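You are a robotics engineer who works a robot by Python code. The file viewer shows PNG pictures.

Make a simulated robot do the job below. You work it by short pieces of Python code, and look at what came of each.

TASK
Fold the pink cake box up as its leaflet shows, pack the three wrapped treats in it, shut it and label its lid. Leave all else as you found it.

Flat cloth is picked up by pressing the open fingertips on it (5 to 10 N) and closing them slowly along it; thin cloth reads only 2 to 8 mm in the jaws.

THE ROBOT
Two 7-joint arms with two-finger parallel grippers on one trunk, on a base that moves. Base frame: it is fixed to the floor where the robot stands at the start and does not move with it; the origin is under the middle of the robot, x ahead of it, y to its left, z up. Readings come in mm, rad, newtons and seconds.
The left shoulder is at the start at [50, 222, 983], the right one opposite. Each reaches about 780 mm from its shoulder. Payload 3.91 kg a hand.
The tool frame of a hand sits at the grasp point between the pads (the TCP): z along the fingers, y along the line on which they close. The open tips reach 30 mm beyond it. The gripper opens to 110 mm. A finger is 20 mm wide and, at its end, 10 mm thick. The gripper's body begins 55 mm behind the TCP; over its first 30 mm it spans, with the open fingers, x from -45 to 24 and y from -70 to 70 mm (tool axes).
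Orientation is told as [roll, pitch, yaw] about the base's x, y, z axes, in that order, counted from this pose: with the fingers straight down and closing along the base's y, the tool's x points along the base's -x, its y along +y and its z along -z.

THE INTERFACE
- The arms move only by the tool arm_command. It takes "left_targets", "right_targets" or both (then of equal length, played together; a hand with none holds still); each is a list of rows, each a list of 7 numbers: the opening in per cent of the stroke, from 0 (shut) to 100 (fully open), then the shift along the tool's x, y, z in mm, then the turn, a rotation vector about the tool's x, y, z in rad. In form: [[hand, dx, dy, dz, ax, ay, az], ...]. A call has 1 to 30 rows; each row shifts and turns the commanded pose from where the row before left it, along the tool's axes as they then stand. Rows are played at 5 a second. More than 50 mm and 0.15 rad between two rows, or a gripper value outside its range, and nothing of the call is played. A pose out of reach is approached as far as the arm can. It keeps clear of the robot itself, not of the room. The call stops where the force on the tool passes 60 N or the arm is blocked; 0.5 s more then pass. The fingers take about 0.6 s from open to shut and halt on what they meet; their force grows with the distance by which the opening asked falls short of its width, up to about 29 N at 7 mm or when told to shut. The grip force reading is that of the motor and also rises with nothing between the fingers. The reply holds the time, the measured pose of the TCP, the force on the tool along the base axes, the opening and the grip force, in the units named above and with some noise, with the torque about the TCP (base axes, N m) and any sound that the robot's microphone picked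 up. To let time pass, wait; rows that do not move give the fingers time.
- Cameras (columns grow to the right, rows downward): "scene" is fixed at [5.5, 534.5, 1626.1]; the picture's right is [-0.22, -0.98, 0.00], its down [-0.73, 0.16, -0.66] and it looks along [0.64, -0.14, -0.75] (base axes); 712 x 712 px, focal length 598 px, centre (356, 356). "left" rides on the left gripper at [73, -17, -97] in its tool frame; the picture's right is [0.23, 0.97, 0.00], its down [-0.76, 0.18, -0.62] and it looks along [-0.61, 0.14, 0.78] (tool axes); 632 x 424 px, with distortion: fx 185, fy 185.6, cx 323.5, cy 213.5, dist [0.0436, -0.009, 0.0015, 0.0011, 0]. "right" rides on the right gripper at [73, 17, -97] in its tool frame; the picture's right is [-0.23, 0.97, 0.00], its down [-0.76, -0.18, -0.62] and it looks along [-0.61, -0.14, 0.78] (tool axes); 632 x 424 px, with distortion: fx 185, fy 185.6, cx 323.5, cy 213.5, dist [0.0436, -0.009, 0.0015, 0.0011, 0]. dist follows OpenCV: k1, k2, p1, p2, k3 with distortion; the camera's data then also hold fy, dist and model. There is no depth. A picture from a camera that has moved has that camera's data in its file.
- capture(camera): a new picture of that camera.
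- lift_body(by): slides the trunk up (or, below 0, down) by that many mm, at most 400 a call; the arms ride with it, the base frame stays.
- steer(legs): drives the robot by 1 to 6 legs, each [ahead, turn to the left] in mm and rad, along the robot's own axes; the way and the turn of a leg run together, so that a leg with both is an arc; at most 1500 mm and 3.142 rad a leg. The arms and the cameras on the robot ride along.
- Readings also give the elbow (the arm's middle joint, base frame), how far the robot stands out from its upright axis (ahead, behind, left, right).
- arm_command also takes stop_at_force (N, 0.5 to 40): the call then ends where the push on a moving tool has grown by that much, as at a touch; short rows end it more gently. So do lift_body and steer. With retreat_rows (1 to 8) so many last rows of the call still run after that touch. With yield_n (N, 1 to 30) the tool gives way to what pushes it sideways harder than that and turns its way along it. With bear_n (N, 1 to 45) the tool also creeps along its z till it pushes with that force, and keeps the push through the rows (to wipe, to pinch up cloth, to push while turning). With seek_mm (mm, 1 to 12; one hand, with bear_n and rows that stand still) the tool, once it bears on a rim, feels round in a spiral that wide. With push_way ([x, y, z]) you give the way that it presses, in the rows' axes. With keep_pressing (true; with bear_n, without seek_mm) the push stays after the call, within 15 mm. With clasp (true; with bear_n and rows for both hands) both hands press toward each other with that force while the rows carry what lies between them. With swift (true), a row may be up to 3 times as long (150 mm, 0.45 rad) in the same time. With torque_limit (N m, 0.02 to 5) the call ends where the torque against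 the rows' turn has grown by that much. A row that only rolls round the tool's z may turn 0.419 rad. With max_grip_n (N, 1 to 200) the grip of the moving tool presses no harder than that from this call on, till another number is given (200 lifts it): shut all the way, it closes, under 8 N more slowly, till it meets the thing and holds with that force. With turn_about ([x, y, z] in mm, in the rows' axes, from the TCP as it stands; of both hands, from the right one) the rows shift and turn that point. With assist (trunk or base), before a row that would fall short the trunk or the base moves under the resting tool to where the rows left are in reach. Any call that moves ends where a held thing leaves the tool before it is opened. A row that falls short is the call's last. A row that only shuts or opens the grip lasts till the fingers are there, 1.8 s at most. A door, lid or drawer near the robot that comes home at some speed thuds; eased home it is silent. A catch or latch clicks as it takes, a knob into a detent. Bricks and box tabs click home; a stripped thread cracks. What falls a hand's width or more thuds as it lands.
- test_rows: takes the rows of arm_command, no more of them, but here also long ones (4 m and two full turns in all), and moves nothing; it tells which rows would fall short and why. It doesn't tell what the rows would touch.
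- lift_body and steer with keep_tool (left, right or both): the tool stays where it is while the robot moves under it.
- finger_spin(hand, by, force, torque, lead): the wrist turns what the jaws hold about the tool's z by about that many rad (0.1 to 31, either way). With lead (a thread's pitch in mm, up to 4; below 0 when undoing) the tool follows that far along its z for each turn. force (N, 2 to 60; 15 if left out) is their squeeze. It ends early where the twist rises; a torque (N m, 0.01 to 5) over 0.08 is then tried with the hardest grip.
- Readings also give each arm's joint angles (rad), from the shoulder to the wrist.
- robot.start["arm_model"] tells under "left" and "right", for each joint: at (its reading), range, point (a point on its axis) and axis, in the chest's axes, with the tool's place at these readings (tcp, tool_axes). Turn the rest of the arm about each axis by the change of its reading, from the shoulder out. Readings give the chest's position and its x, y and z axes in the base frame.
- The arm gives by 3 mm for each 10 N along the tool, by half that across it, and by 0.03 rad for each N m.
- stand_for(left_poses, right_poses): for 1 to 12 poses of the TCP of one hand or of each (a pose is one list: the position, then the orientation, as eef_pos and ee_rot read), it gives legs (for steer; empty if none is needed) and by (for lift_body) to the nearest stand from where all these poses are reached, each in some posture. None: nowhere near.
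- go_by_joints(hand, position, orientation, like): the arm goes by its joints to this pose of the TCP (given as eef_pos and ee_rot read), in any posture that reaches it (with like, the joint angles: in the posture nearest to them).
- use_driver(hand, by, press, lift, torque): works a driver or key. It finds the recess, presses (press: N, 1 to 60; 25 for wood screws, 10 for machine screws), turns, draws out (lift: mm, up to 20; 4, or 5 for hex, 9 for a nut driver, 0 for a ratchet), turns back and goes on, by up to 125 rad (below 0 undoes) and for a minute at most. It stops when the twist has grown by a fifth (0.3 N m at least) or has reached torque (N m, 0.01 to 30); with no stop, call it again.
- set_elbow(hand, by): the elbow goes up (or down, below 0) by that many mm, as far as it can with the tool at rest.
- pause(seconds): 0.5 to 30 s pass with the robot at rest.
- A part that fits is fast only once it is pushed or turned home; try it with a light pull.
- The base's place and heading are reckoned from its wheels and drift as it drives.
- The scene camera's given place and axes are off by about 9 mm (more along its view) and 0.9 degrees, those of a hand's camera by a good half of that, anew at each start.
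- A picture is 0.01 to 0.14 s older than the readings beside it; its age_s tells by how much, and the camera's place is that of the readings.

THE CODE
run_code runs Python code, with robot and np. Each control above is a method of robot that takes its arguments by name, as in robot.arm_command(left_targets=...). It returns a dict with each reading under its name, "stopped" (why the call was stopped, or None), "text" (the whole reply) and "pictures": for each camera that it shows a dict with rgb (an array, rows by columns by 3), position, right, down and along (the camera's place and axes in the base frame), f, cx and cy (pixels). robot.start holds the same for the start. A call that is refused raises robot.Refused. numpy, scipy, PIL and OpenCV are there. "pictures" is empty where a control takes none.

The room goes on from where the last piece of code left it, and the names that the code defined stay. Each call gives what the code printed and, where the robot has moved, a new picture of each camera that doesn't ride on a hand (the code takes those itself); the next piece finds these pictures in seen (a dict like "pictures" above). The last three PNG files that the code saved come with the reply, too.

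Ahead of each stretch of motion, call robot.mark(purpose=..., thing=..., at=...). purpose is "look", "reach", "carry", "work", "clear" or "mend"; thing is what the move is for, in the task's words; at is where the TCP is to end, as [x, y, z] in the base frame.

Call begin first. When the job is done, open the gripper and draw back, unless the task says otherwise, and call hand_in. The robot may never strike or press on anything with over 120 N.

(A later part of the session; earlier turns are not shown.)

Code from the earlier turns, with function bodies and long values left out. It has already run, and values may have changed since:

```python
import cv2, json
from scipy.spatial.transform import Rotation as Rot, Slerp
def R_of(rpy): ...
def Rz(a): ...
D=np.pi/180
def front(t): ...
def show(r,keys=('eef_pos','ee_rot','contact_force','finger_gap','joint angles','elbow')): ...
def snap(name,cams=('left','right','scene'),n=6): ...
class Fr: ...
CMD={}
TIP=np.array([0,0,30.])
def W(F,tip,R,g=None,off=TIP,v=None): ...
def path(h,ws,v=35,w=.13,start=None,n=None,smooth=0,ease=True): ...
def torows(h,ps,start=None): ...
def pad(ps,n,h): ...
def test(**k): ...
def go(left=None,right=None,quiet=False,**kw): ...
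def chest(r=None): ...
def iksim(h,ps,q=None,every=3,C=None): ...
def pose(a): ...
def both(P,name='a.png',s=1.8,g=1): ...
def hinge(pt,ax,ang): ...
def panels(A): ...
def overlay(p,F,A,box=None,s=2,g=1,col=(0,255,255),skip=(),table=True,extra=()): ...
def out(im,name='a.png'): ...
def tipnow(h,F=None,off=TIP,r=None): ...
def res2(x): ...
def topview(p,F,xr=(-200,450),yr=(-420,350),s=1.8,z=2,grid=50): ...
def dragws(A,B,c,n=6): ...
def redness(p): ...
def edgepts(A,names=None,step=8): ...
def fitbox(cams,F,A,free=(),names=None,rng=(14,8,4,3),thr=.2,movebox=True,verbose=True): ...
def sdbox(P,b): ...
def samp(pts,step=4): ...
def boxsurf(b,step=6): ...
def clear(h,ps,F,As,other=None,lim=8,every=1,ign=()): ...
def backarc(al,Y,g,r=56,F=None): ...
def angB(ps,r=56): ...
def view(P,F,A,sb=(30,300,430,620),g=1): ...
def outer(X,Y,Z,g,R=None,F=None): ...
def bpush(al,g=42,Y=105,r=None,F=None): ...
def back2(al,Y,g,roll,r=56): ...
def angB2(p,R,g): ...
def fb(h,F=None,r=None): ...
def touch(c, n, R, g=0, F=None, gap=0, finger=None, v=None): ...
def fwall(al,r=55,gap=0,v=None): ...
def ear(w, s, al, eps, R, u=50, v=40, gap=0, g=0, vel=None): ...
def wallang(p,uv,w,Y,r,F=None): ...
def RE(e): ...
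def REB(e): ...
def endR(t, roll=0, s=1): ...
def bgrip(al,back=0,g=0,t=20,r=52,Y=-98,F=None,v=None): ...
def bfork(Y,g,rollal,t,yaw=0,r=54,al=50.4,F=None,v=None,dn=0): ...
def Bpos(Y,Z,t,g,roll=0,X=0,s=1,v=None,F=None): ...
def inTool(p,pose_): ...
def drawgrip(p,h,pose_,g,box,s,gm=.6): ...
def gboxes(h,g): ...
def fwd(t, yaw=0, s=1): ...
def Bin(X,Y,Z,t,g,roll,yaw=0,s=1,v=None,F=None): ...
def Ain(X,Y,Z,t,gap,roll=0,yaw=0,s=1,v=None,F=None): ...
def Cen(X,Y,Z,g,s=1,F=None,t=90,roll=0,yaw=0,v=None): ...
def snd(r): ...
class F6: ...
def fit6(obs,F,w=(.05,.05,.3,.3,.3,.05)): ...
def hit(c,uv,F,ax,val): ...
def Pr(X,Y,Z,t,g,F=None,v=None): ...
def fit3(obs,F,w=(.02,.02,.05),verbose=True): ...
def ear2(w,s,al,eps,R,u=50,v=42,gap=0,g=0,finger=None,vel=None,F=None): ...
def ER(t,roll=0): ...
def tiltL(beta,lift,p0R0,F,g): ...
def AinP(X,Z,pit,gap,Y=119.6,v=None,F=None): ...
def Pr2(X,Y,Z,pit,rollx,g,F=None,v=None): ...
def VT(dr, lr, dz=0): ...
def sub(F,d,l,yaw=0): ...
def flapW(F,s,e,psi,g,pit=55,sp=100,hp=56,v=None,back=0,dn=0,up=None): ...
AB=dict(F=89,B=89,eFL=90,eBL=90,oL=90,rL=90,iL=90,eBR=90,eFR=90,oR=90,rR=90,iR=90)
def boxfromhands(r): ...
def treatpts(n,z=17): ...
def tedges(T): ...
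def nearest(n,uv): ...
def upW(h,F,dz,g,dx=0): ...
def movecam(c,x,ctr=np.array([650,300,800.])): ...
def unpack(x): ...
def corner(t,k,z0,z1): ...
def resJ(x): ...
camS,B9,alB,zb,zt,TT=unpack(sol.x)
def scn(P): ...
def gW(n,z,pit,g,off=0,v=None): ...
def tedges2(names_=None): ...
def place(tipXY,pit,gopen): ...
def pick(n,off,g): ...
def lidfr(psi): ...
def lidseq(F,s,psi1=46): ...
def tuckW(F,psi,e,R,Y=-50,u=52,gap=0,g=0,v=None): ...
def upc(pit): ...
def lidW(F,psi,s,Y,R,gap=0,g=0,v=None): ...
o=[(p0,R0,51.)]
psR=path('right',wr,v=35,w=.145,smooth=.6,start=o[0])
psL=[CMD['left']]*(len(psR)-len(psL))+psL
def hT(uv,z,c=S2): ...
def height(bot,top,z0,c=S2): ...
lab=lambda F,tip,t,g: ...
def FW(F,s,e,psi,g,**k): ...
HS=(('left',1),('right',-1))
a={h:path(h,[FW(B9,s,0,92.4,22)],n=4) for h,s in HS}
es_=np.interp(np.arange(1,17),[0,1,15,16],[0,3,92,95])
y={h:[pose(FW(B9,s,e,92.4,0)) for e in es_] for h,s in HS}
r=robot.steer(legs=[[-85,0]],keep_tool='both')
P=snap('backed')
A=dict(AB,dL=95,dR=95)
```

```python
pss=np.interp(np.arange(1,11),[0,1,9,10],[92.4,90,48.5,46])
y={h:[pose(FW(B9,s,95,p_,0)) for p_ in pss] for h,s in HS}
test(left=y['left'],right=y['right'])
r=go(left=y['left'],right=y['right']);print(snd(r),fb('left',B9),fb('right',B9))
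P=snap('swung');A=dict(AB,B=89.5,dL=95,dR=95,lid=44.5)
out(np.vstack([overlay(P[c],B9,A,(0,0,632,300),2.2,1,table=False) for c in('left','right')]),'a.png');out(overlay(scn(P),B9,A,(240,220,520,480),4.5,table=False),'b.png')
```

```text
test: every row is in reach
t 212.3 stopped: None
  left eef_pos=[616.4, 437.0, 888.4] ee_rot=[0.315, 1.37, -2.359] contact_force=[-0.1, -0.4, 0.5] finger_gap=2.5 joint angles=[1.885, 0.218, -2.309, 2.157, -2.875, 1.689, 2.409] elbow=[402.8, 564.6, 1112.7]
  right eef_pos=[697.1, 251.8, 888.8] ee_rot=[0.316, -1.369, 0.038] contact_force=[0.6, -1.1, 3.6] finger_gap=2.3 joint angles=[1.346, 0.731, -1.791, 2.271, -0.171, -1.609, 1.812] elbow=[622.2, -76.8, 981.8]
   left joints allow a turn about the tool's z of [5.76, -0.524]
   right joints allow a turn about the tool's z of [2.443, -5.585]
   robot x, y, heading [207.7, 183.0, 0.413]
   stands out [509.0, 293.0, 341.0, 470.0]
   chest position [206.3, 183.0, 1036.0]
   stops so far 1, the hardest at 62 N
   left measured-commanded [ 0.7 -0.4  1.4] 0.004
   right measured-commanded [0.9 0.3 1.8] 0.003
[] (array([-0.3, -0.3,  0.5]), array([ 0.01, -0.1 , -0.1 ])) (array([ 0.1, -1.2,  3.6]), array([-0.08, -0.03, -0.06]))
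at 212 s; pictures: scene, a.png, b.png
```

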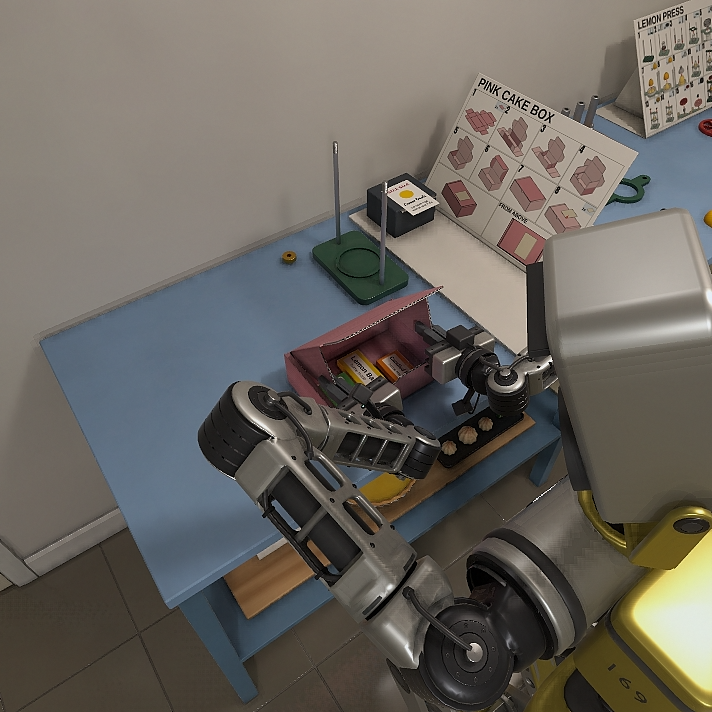

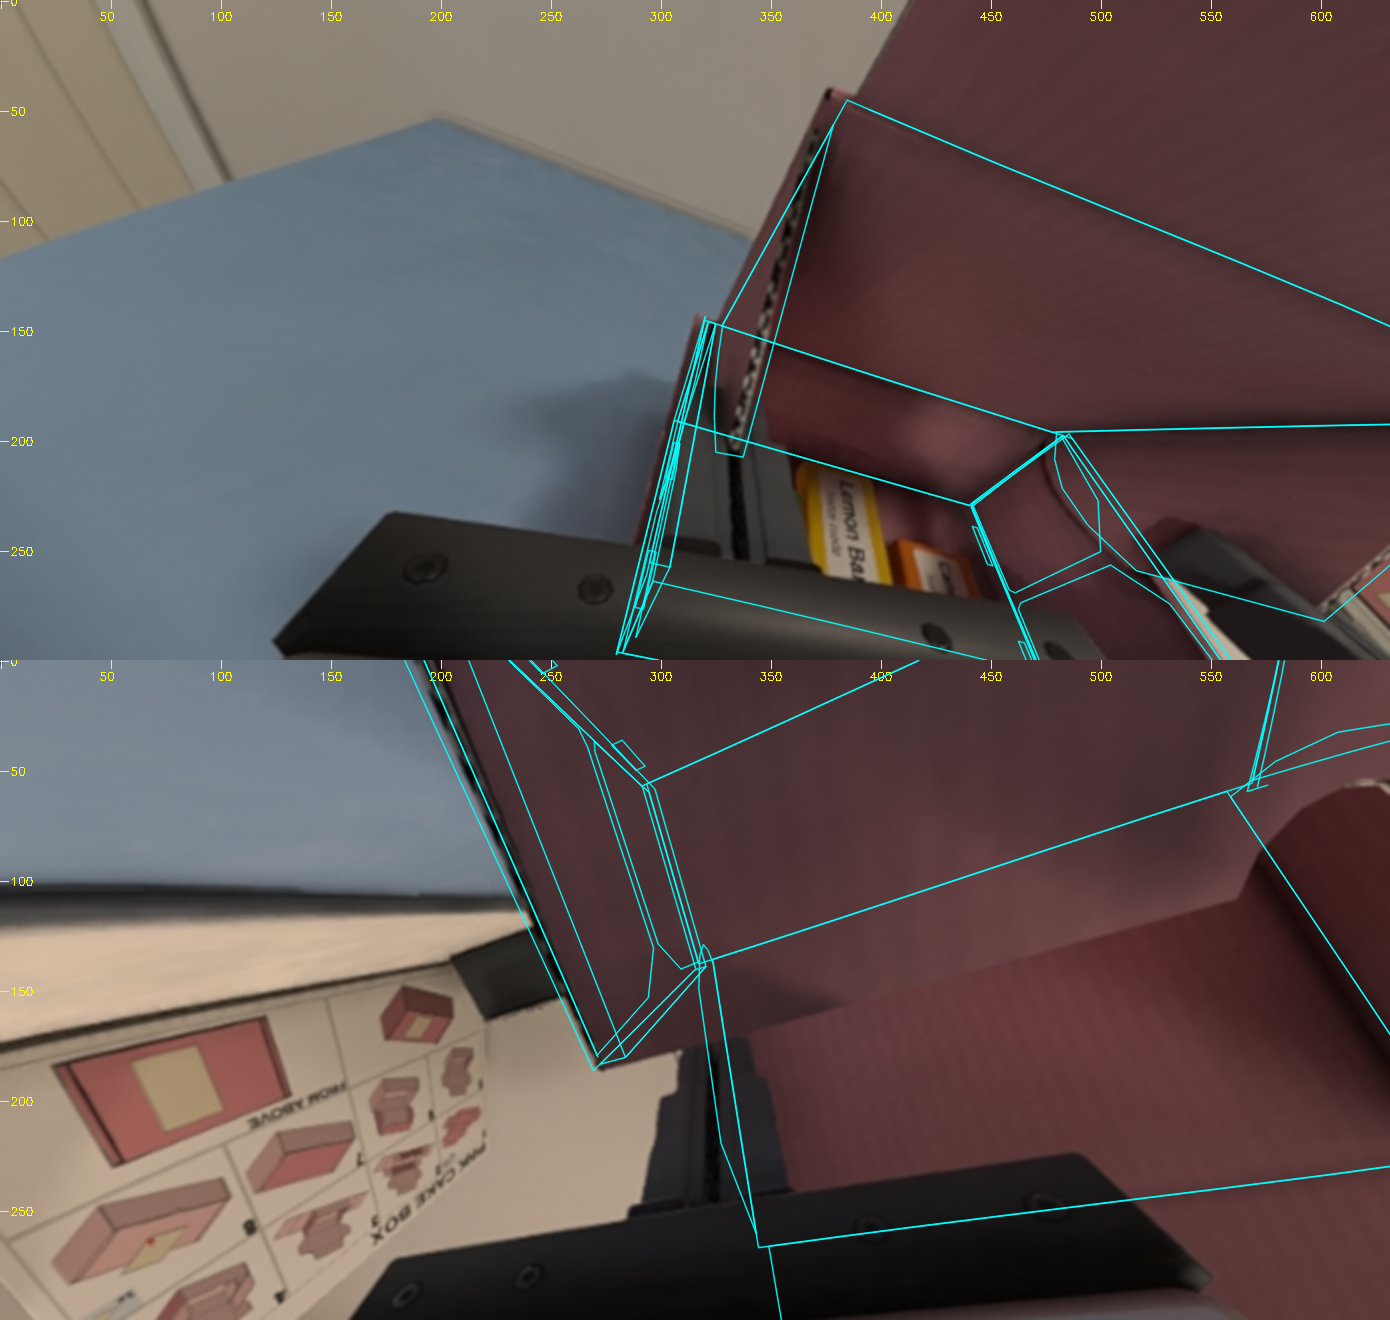

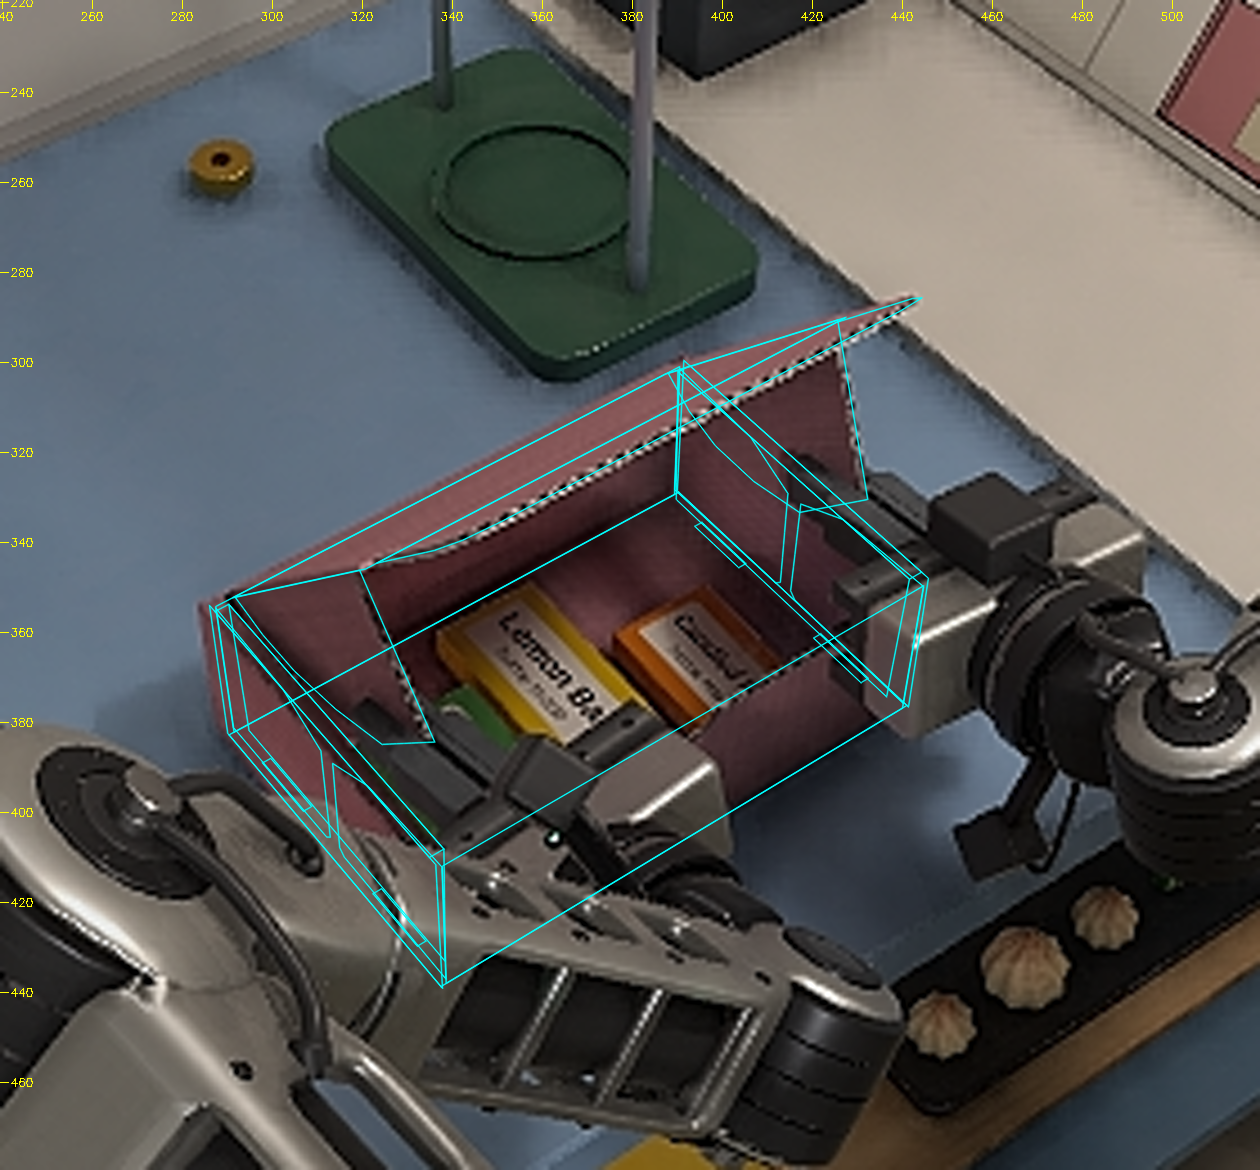

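```python
P=snap('c0')
A=dict(AB,B=89.5,lid=44,tuck=0,dL=95,dR=95)
view(P,B9,A)
out(cv2.resize(P['scene']['rgb'],None,fx=1.6,fy=1.6,interpolation=cv2.INTER_CUBIC),'c.png')
```

```text
at 212 s; pictures: a.png, b.png, c.png
```

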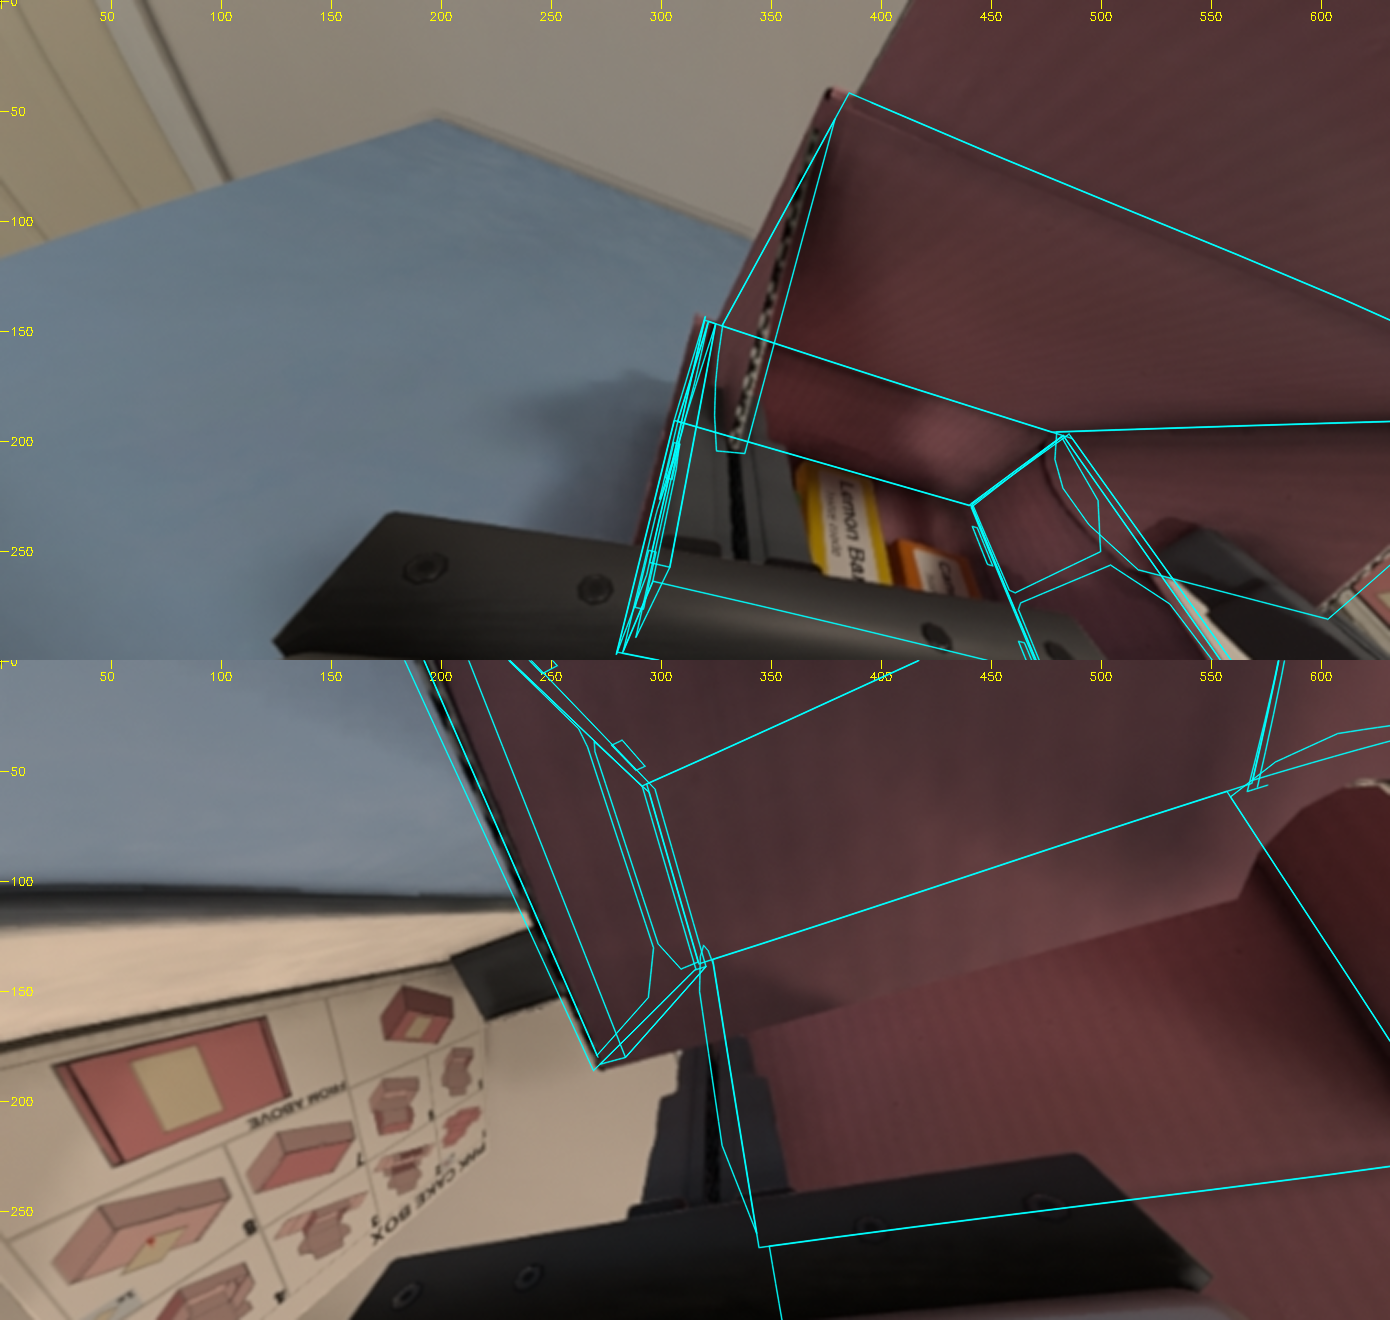

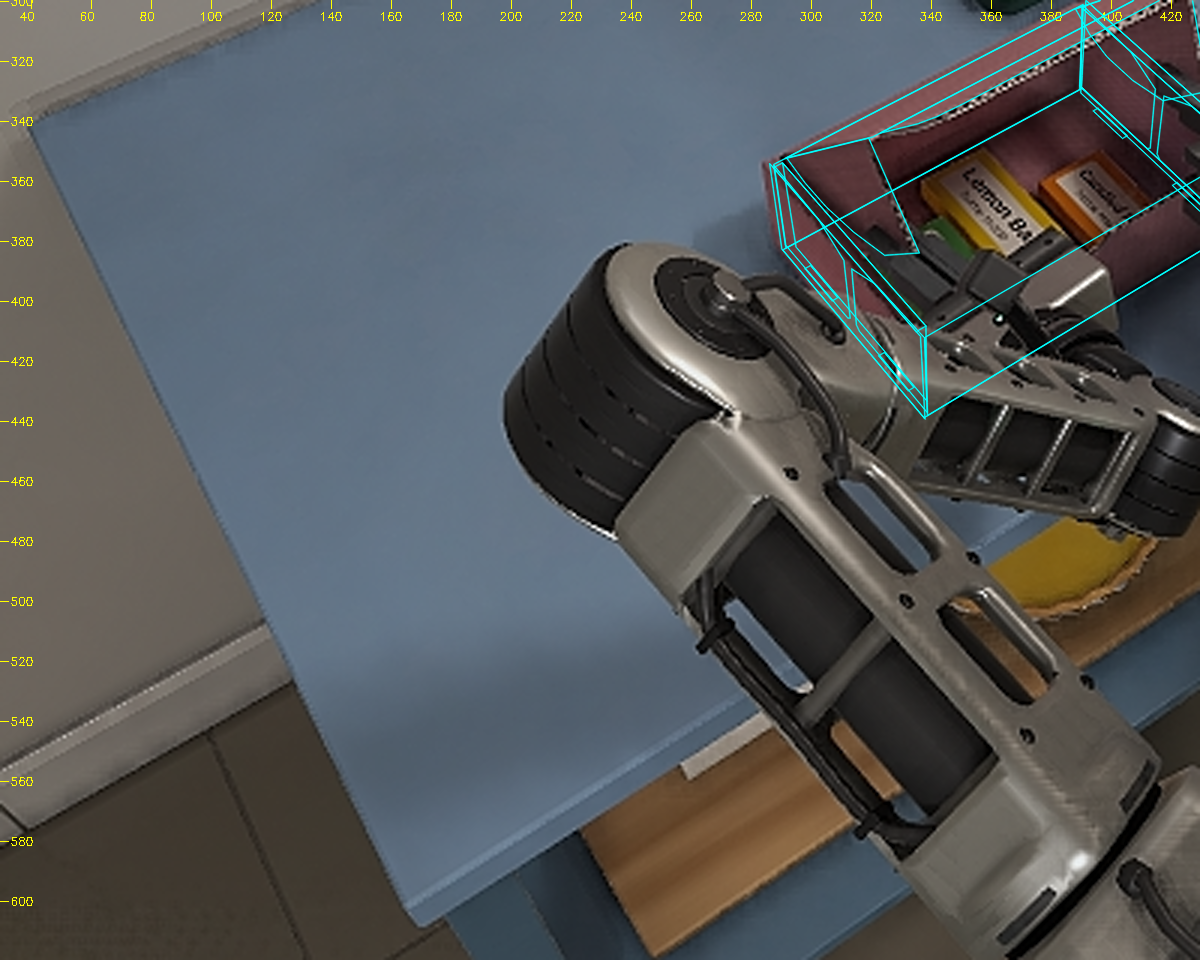

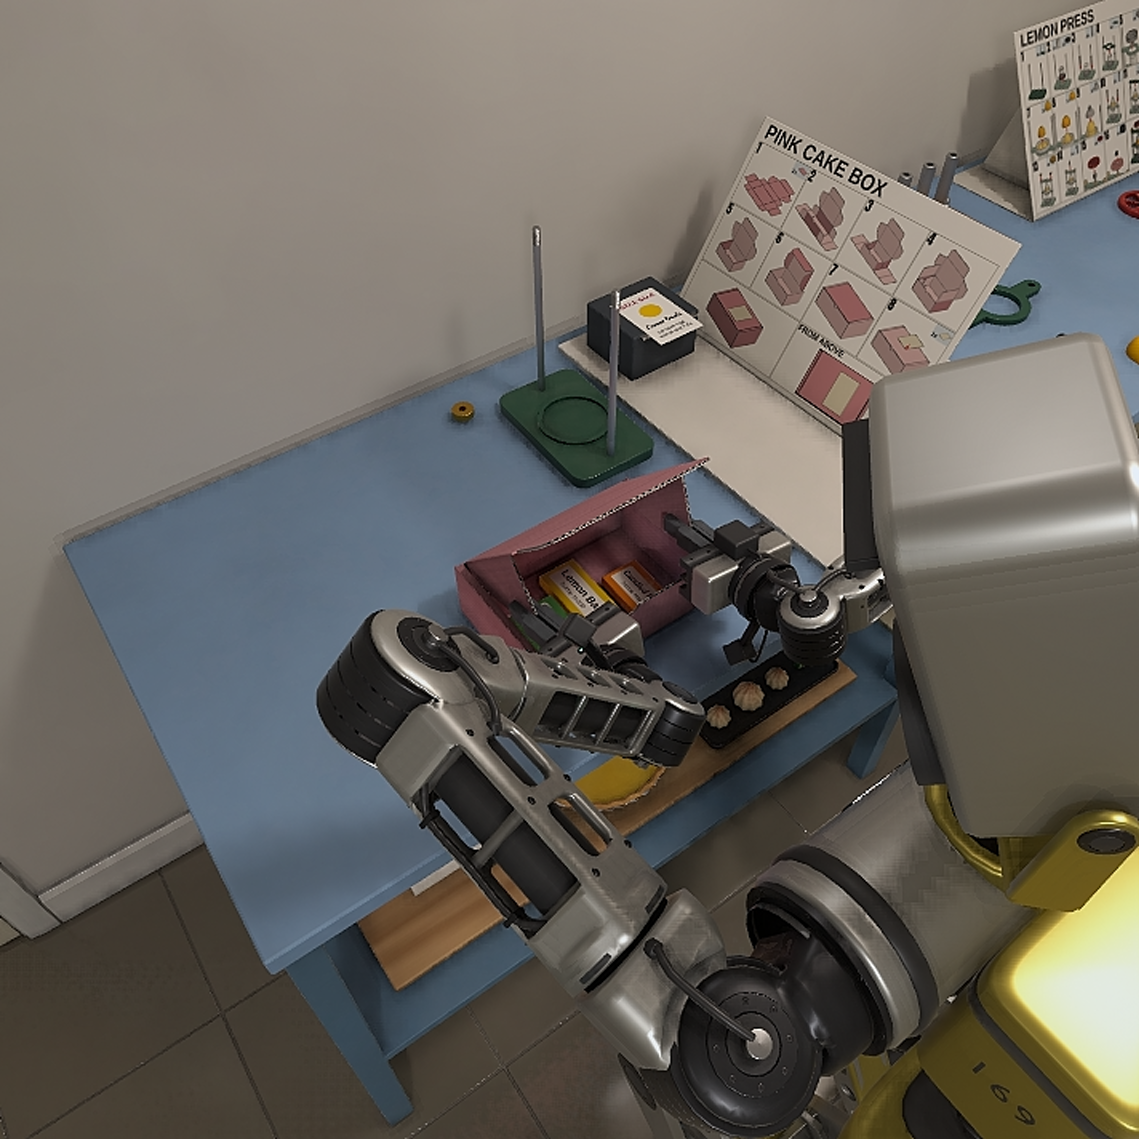

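```python
A=dict(AB,B=89.5,lid=44,tuck=0,dL=95,dR=92)
def fy(t,yaw): return Rz(yaw*D)@front(t)
print(np.round(B9.R.T@CMD['right'][1],2), np.round(front(62),2))
ws=[FW(B9,-1,94,46,14,back=0),FW(B9,-1,93,46,14,back=34),W(B9,(-56,-140,120),front(62),0),W(B9,(-46,-146,152),front(45),0),W(B9,(-50,-140,205),front(35),0),W(B9,(-52,-118,255),front(35),0),tuckW(B9,46,0,front(35),gap=15)]
pr=path('right',ws,v=35,smooth=.6)
print(len(pr))
clear('right',pr,B9,A,other=[CMD['left']],lim=12)
test(right=pr)
for p,R,g in pr: print(np.round(B9.inv(p+R@TIP)),round(g))
```

```text
[[-0.19  0.06  0.98]
 [ 0.07  1.   -0.05]
 [-0.98  0.06 -0.19]] [[-0.47  0.    0.88]
 [ 0.    1.    0.  ]
 [-0.88  0.   -0.47]]
13
0 [ -26. -103.  101.] {'f+:dR': 7.0, 'f-:dR': 4.8, 'f-:oR': 9.6, 'f-:rR': 9.6, 'f-:iR': 9.9}
1 [ -49. -106.  106.] {'f+:dR': 4.7, 'f-:dR': 8.6}
2 [ -56. -117.  111.] {'f+:dR': -1.7}
test: every row is in reach
[ -26. -103.  101.] 13
[ -49. -106.  106.] 14
[ -56. -117.  111.] 9
[ -56. -132.  117.] 3
[ -54. -141.  126.] 0
[ -50. -144.  139.] 0
[ -47. -145.  156.] 0
[ -48. -142.  183.] 0
[ -50. -135.  214.] 0
[ -51. -122.  242.] 0
[-49. -98. 250.] 0
[-46. -66. 243.] 0
[-44. -50. 240.] 0
at 212 s; pictures: scene
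```

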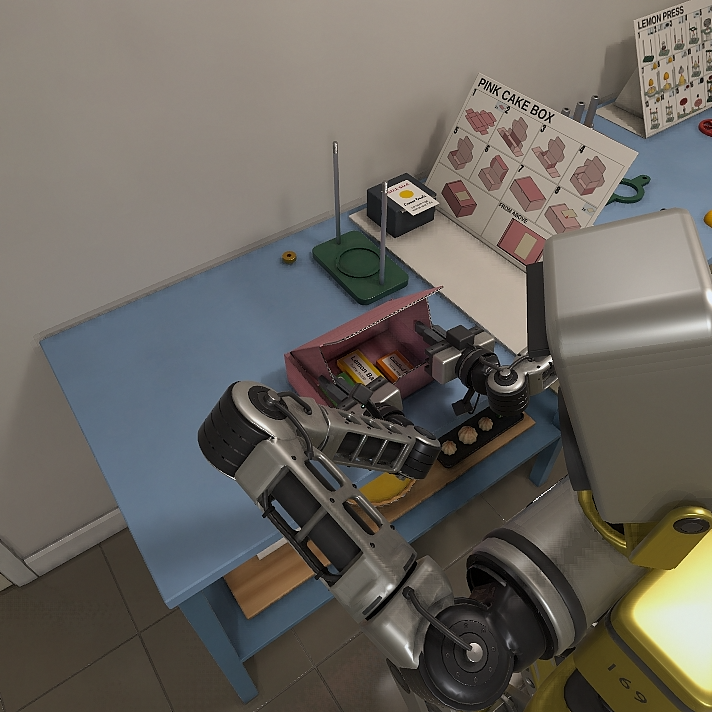

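```python
ws=[FW(B9,-1,94,46,14,back=1),FW(B9,-1,93,46,14,back=48),W(B9,(-66,-136,124),front(64),0),W(B9,(-52,-144,160),front(45),0),W(B9,(-54,-140,210),front(35),0),W(B9,(-52,-116,256),front(35),0),tuckW(B9,46,0,front(35),Y=-42,gap=10)]
pr=path('right',ws,v=38,smooth=.5)
pd=path('right',ws,v=38,smooth=.5,n=50)
print(len(pr))
clear('right',pd,B9,A,other=[CMD['left']],lim=12)
test(right=pr)
es_=np.linspace(0,112,15)
wf=[tuckW(B9,46,e,front(35),Y=-42) for e in es_]
pf=[pose(w) for w in wf]
clear('right',pf,B9,[dict(A,tuck=e) for e in es_],other=[CMD['left']],lim=25,ign=('tuck',))
test(right=pr+pf)
clear('left',[CMD['left']]*15,B9,[dict(A,tuck=e) for e in es_],lim=15,ign=('dL','oL','rL','iL','F','eFL'))
```

```text
13
0 [ -22. -103.  100.] {'f+:dR': 1.9, 'f-:dR': -1.4, 'f-:oR': 9.3, 'f-:rR': 8.9, 'f-:iR': 9.1}
1 [ -24. -103.  100.] {'f+:dR': 5.1, 'f-:dR': 2.6, 'f-:oR': 9.2, 'f-:rR': 9.1, 'f-:iR': 9.6}
2 [ -30. -103.  101.] {'f+:dR': 7.4, 'f-:dR': 5.5, 'f-:oR': 10.2, 'f-:rR': 10.2, 'f-:iR': 10.5}
3 [ -35. -104.  102.] {'f+:dR': 7.2, 'f-:dR': 5.8, 'f-:oR': 11.5, 'f-:rR': 11.4, 'f-:iR': 11.7}
4 [ -43. -104.  104.] {'f+:dR': 7.1, 'f-:dR': 6.1}
5 [ -51. -103.  105.] {'f+:dR': 7.0, 'f-:dR': 6.4}
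6 [ -58. -104.  107.] {'f+:dR': 6.5, 'f-:dR': 7.2}
7 [ -63. -105.  109.] {'f+:dR': 8.0, 'f-:dR': 10.7}
8 [ -67. -107.  110.] {'f+:dR': 9.7}
9 [ -68. -110.  112.] {'f+:dR': 11.0}
10 [ -68. -114.  114.] {'f+:dR': 11.2}
11 [ -68. -117.  115.] {'f+:dR': 11.1}
12 [ -68. -121.  117.] {'f+:dR': 11.6}
46 [-49. -63. 242.] {'f+:tuck': 11.5, 'f-:tuck': 11.5}
47 [-48. -54. 240.] {'f+:tuck': 10.3, 'f-:tuck': 10.3}
48 [-47. -46. 237.] {'f+:tuck': 9.2, 'f-:tuck': 9.2}
49 [-47. -42. 236.] {'f+:tuck': 8.6, 'f-:tuck': 8.6}
test: every row is in reach
test: every row is in reach
9 [-22. 103. 100.] {'rail:tuck': 13.4}
10 [-22. 103. 100.] {'rail:tuck': 12.5}
12 [-22. 103. 100.] {'f+:tuck': 10.0}
13 [-22. 103. 100.] {'f+:tuck': 6.1, 'f-:tuck': 11.9}
14 [-22. 103. 100.] {'f+:tuck': 3.8, 'f-:tuck': 9.6}
at 212 s; pictures: scene
```

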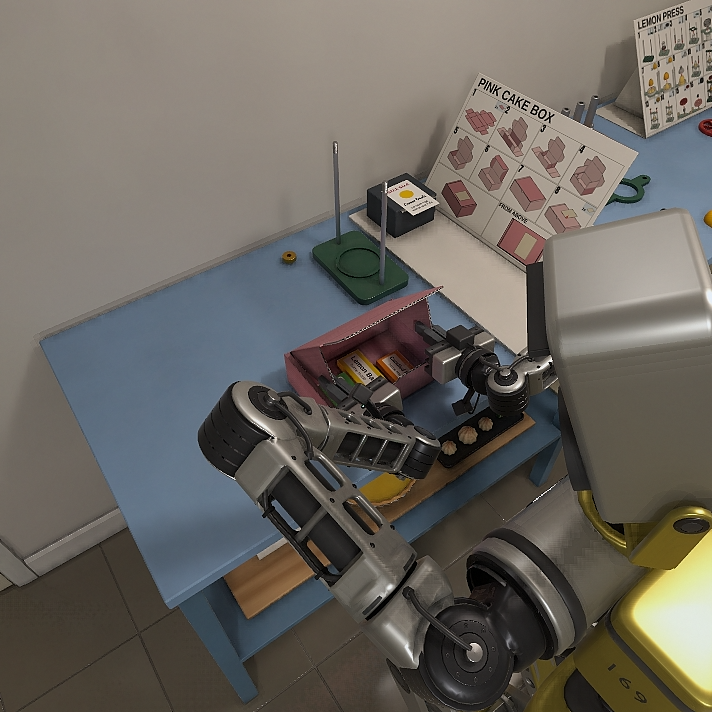

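```python
p0=(CMD['right'][0],CMD['right'][1],14.)
pr=[p0]+path('right',ws[1:],v=38,smooth=.5,start=p0)
robot.mark(purpose='reach',thing='tuck flap of the pink cake box',at=[float(x) for x in pr[-1][0]])
r=go(right=pr);print(snd(r),fb('left',B9),fb('right',B9))
P=snap('c1')
view(P,B9,A,sb=(260,240,500,440))
```

```text
t 215.7 stopped: None
  left eef_pos=[618.7, 437.9, 886.3] ee_rot=[0.307, 1.365, -2.369] contact_force=[-1.1, 1.0, 1.0] finger_gap=2.5 joint angles=[1.906, 0.213, -2.313, 2.162, -2.854, 1.679, 2.416] elbow=[403.8, 564.5, 1116.3]
  right eef_pos=[663.3, 301.8, 1043.9] ee_rot=[-0.002, -0.607, 0.412] contact_force=[-0.2, 0.4, 0.6] finger_gap=0.2 joint angles=[1.909, 0.504, -1.388, 1.874, 1.36, -1.689, 1.337] elbow=[623.5, -14.6, 1128.3]
   right joints allow a turn about the tool's z of [1.745, -4.363]
   robot x, y, heading [207.7, 183.0, 0.413]
   stands out [510.0, 293.0, 340.0, 409.0]
   chest position [206.0, 183.5, 1033.5]
   stops so far 1, the hardest at 62 N
   right measured-commanded [2.3 0.9 1.6] 0.005
[] (array([-0.6,  1.4,  1. ]), array([-0.02, -0.01, -0.04])) (array([-0. ,  0.4,  0.6]), array([ 0.  , -0.02, -0.02]))
at 216 s; pictures: scene, a.png, b.png
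```

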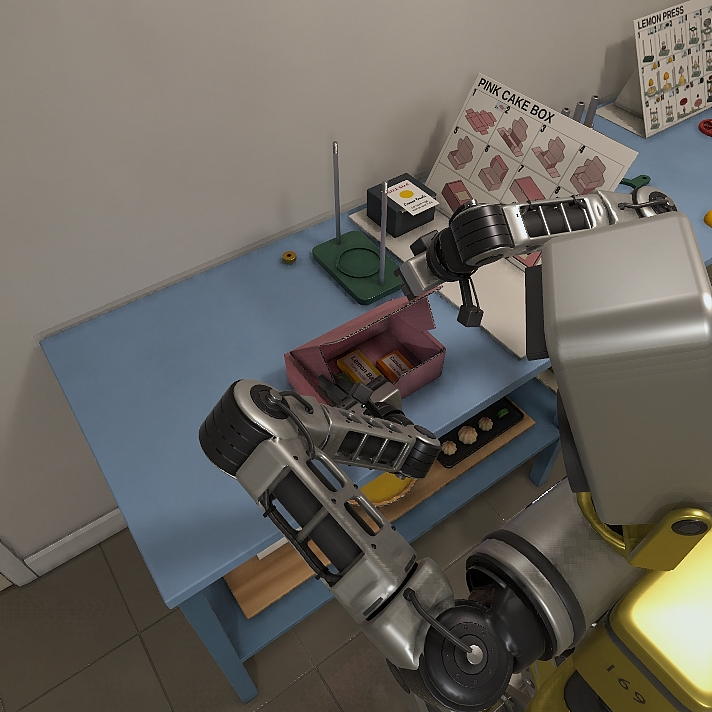

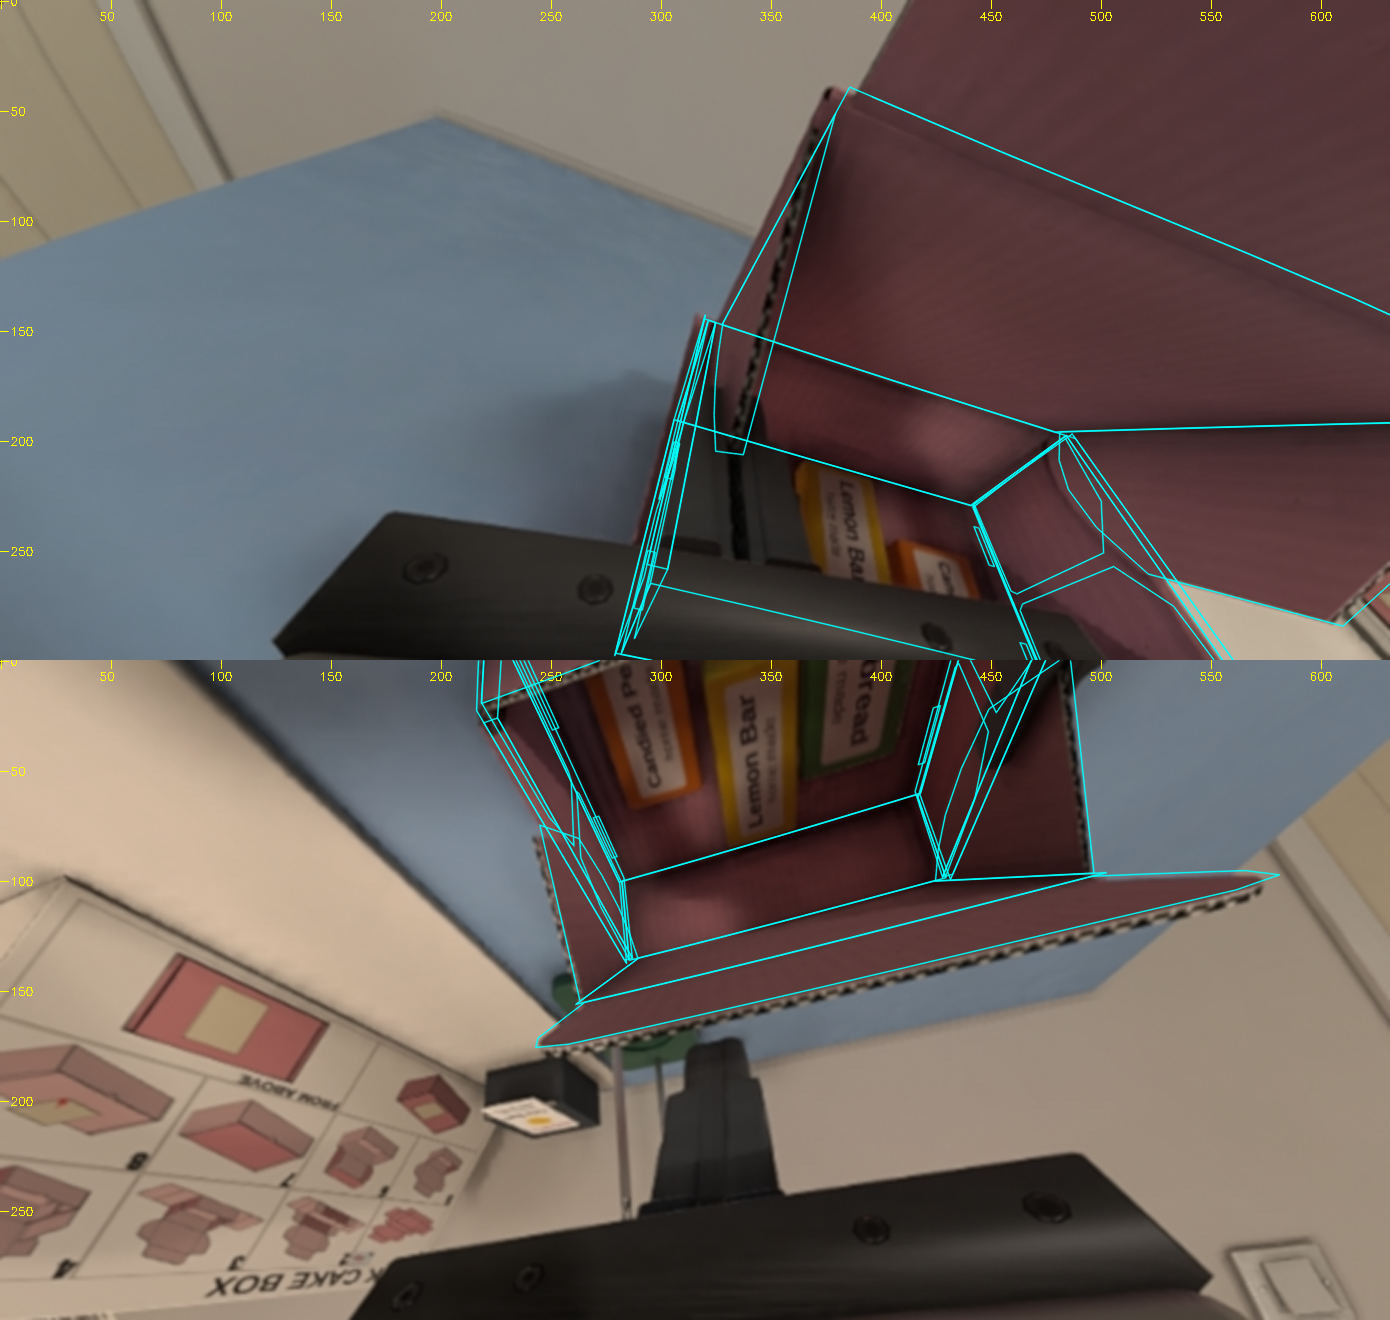

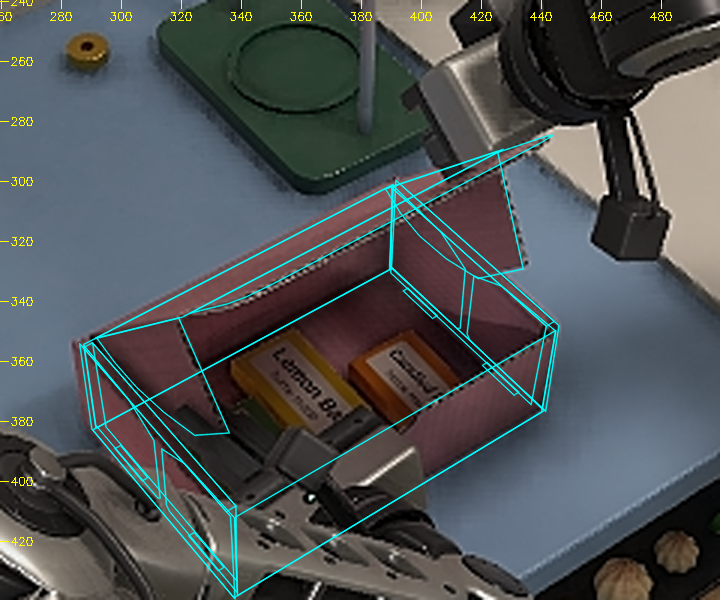

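```python
wf=[tuckW(B9,46,e,front(35),Y=-42) for e in np.linspace(0,108,13)]
pf=path('right',wf,v=7,ease=False)
print(len(pf))
robot.mark(purpose='work',thing='tuck flap of the pink cake box',at=[float(x) for x in pf[-1][0]])
r=go(right=pf+[pf[-1]]*2,stop_at_force=12);print(snd(r),fb('left',B9),fb('right',B9))
P=snap('c2')
A=dict(A,tuck=108)
view(P,B9,A,sb=(260,240,500,440))
```

```text
17
t 220.8 stopped: None
  left eef_pos=[617.9, 438.6, 887.0] ee_rot=[0.293, 1.367, -2.377] contact_force=[0.5, 2.5, -0.9] finger_gap=2.5 joint angles=[1.911, 0.215, -2.309, 2.161, -2.845, 1.679, 2.41] elbow=[403.6, 563.0, 1115.0]
  right eef_pos=[653.1, 298.1, 950.8] ee_rot=[0.002, -0.611, 0.411] contact_force=[-1.8, -1.4, 3.9] finger_gap=0.2 joint angles=[1.763, 0.543, -1.511, 2.047, 1.18, -1.593, 1.489] elbow=[636.1, -24.2, 1083.3]
   right joints allow a turn about the tool's z of [1.745, -4.538]
   robot x, y, heading [207.8, 183.0, 0.413]
   stands out [510.0, 293.0, 340.0, 416.0]
   chest position [207.0, 183.4, 1031.3]
   stops so far 1, the hardest at 62 N
   right measured-commanded [-0.1  0.6  3.7] 0.004
[] (array([ 1.5,  2.1, -0.9]), array([0.05, 0.03, 0.02])) (array([-2.2, -0.6,  3.9]), array([-0.03, -0.03, -0.03]))
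at 221 s; pictures: scene, a.png, b.png
```

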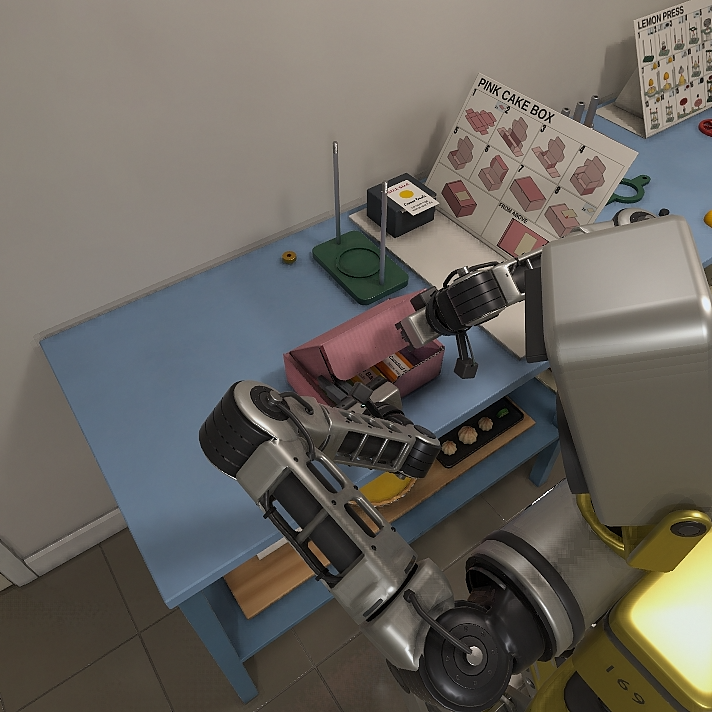

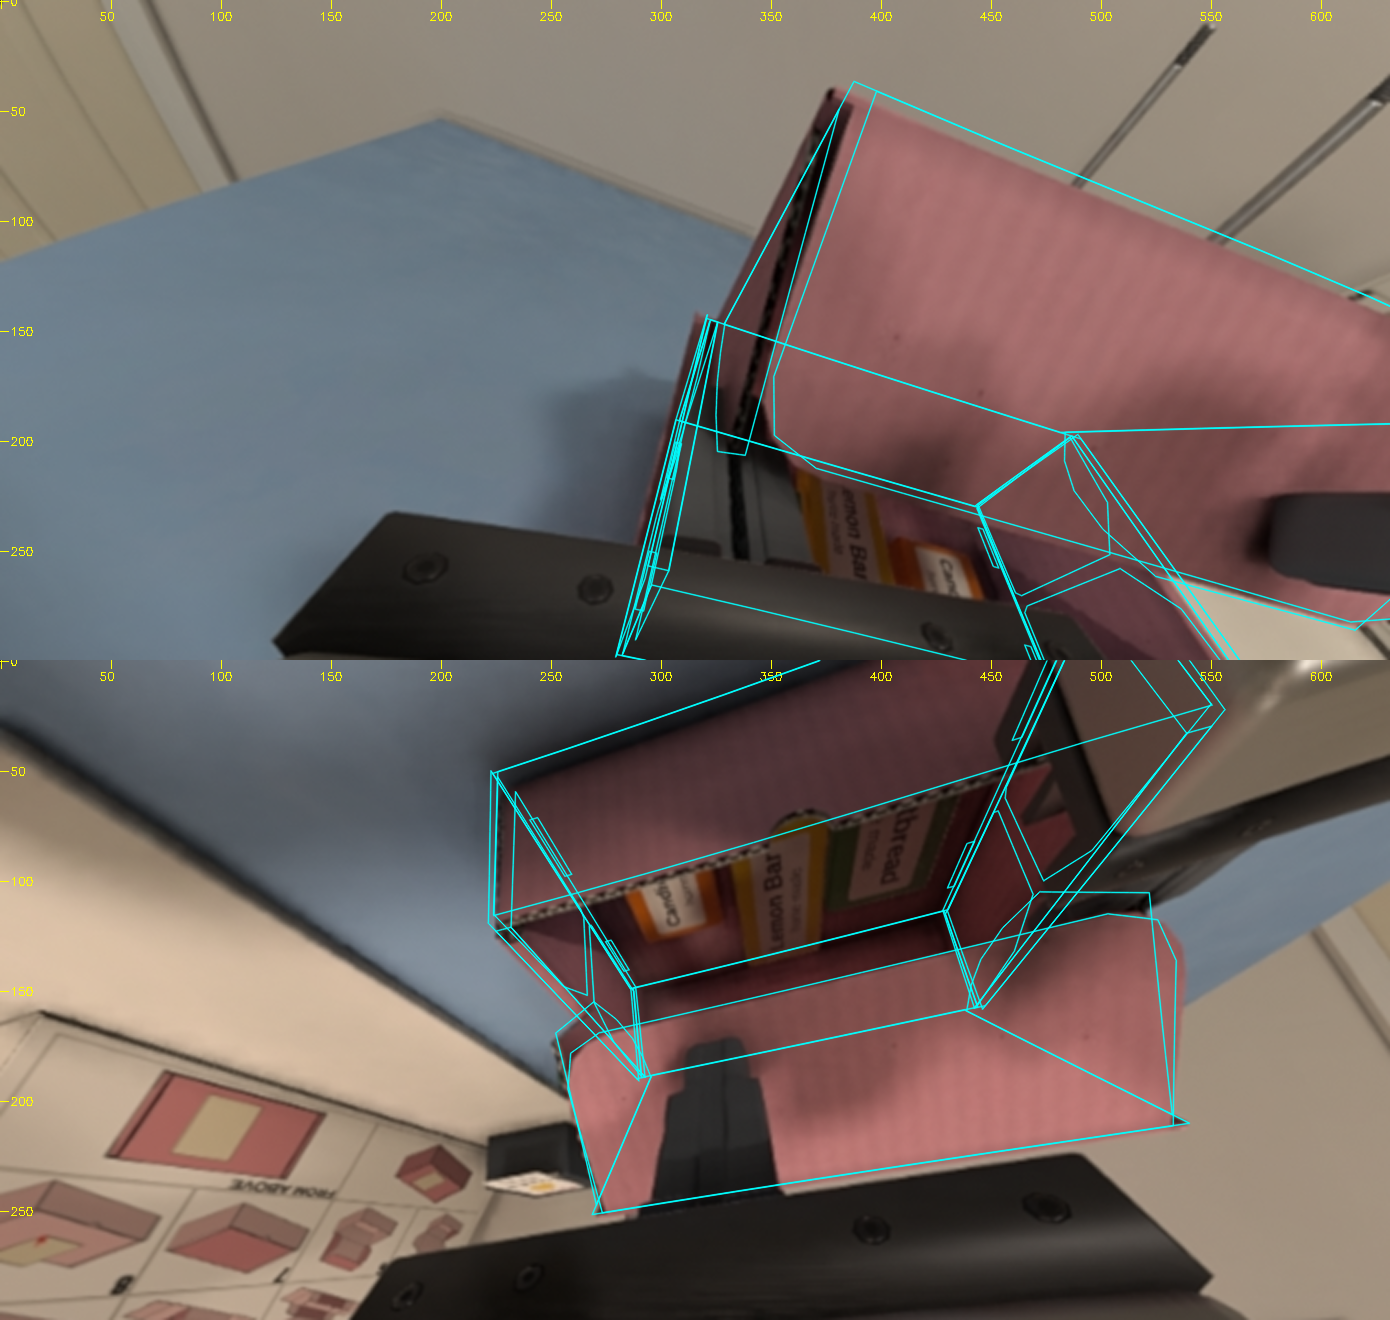

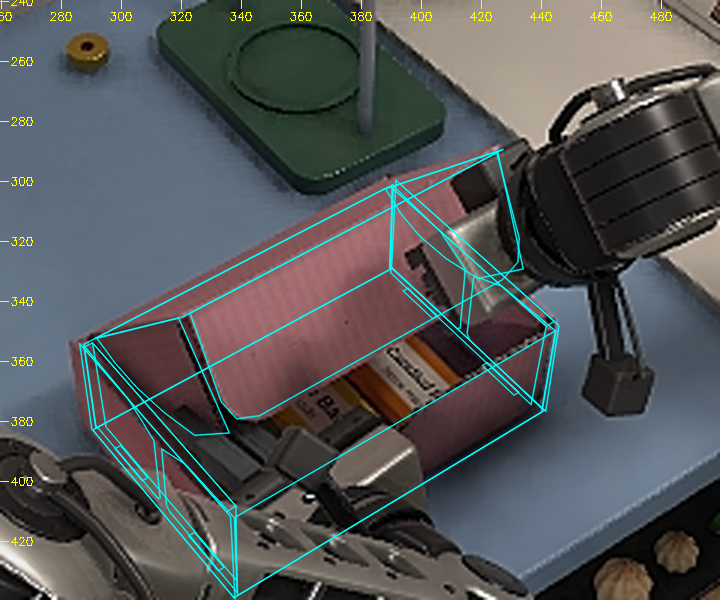

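```python
def uy(p,y): return Rz(y*D)@upc(p)
A=dict(A,tuck=106)
p0=(CMD['left'][0],CMD['left'][1],14.)
for pit,yaw,s in[(55,0,100),(65,-30,70),(60,-45,70),(72,-15,70),(55,-60,70)]:
    Rl=uy(pit,yaw)
    ws=[FW(B9,1,93,46,14,back=48),W(B9,(-64,140,124),uy(22,yaw*.15),0),W(B9,(-25,142,170),uy((22+pit)/2,yaw*.6),0),W(B9,(30,115,172),Rl,0),lidW(B9,46,s,65,Rl,gap=8)]
    pl=[p0]+path('left',ws,v=38,smooth=.5,start=p0)
    pd=path('left',ws,v=38,smooth=.5,start=p0,n=36)
    print('---',pit,yaw,s,len(pl))
    clear('left',pd[7:],B9,A,other=[CMD['right']],lim=7)
    pp=[pose(lidW(B9,ps,s,65,Rl)) for ps in np.linspace(46,0,8)]
    clear('left',pp,B9,[dict(A,lid=90-ps) for ps in np.linspace(46,0,8)],lim=-1.6)
    test(left=pl+pp)
```

```text
--- 55 0 100 11
18 [  6. 127. 171.] {'f+:lid': 5.9, 'f+:dL': 6.3}
test: every row is in reach
--- 65 -30 70 14
test: every row is in reach
--- 60 -45 70 14
test: every row is in reach
--- 72 -15 70 14
test: every row is in reach
--- 55 -60 70 16
test: every row is in reach
at 221 s; pictures: scene
```

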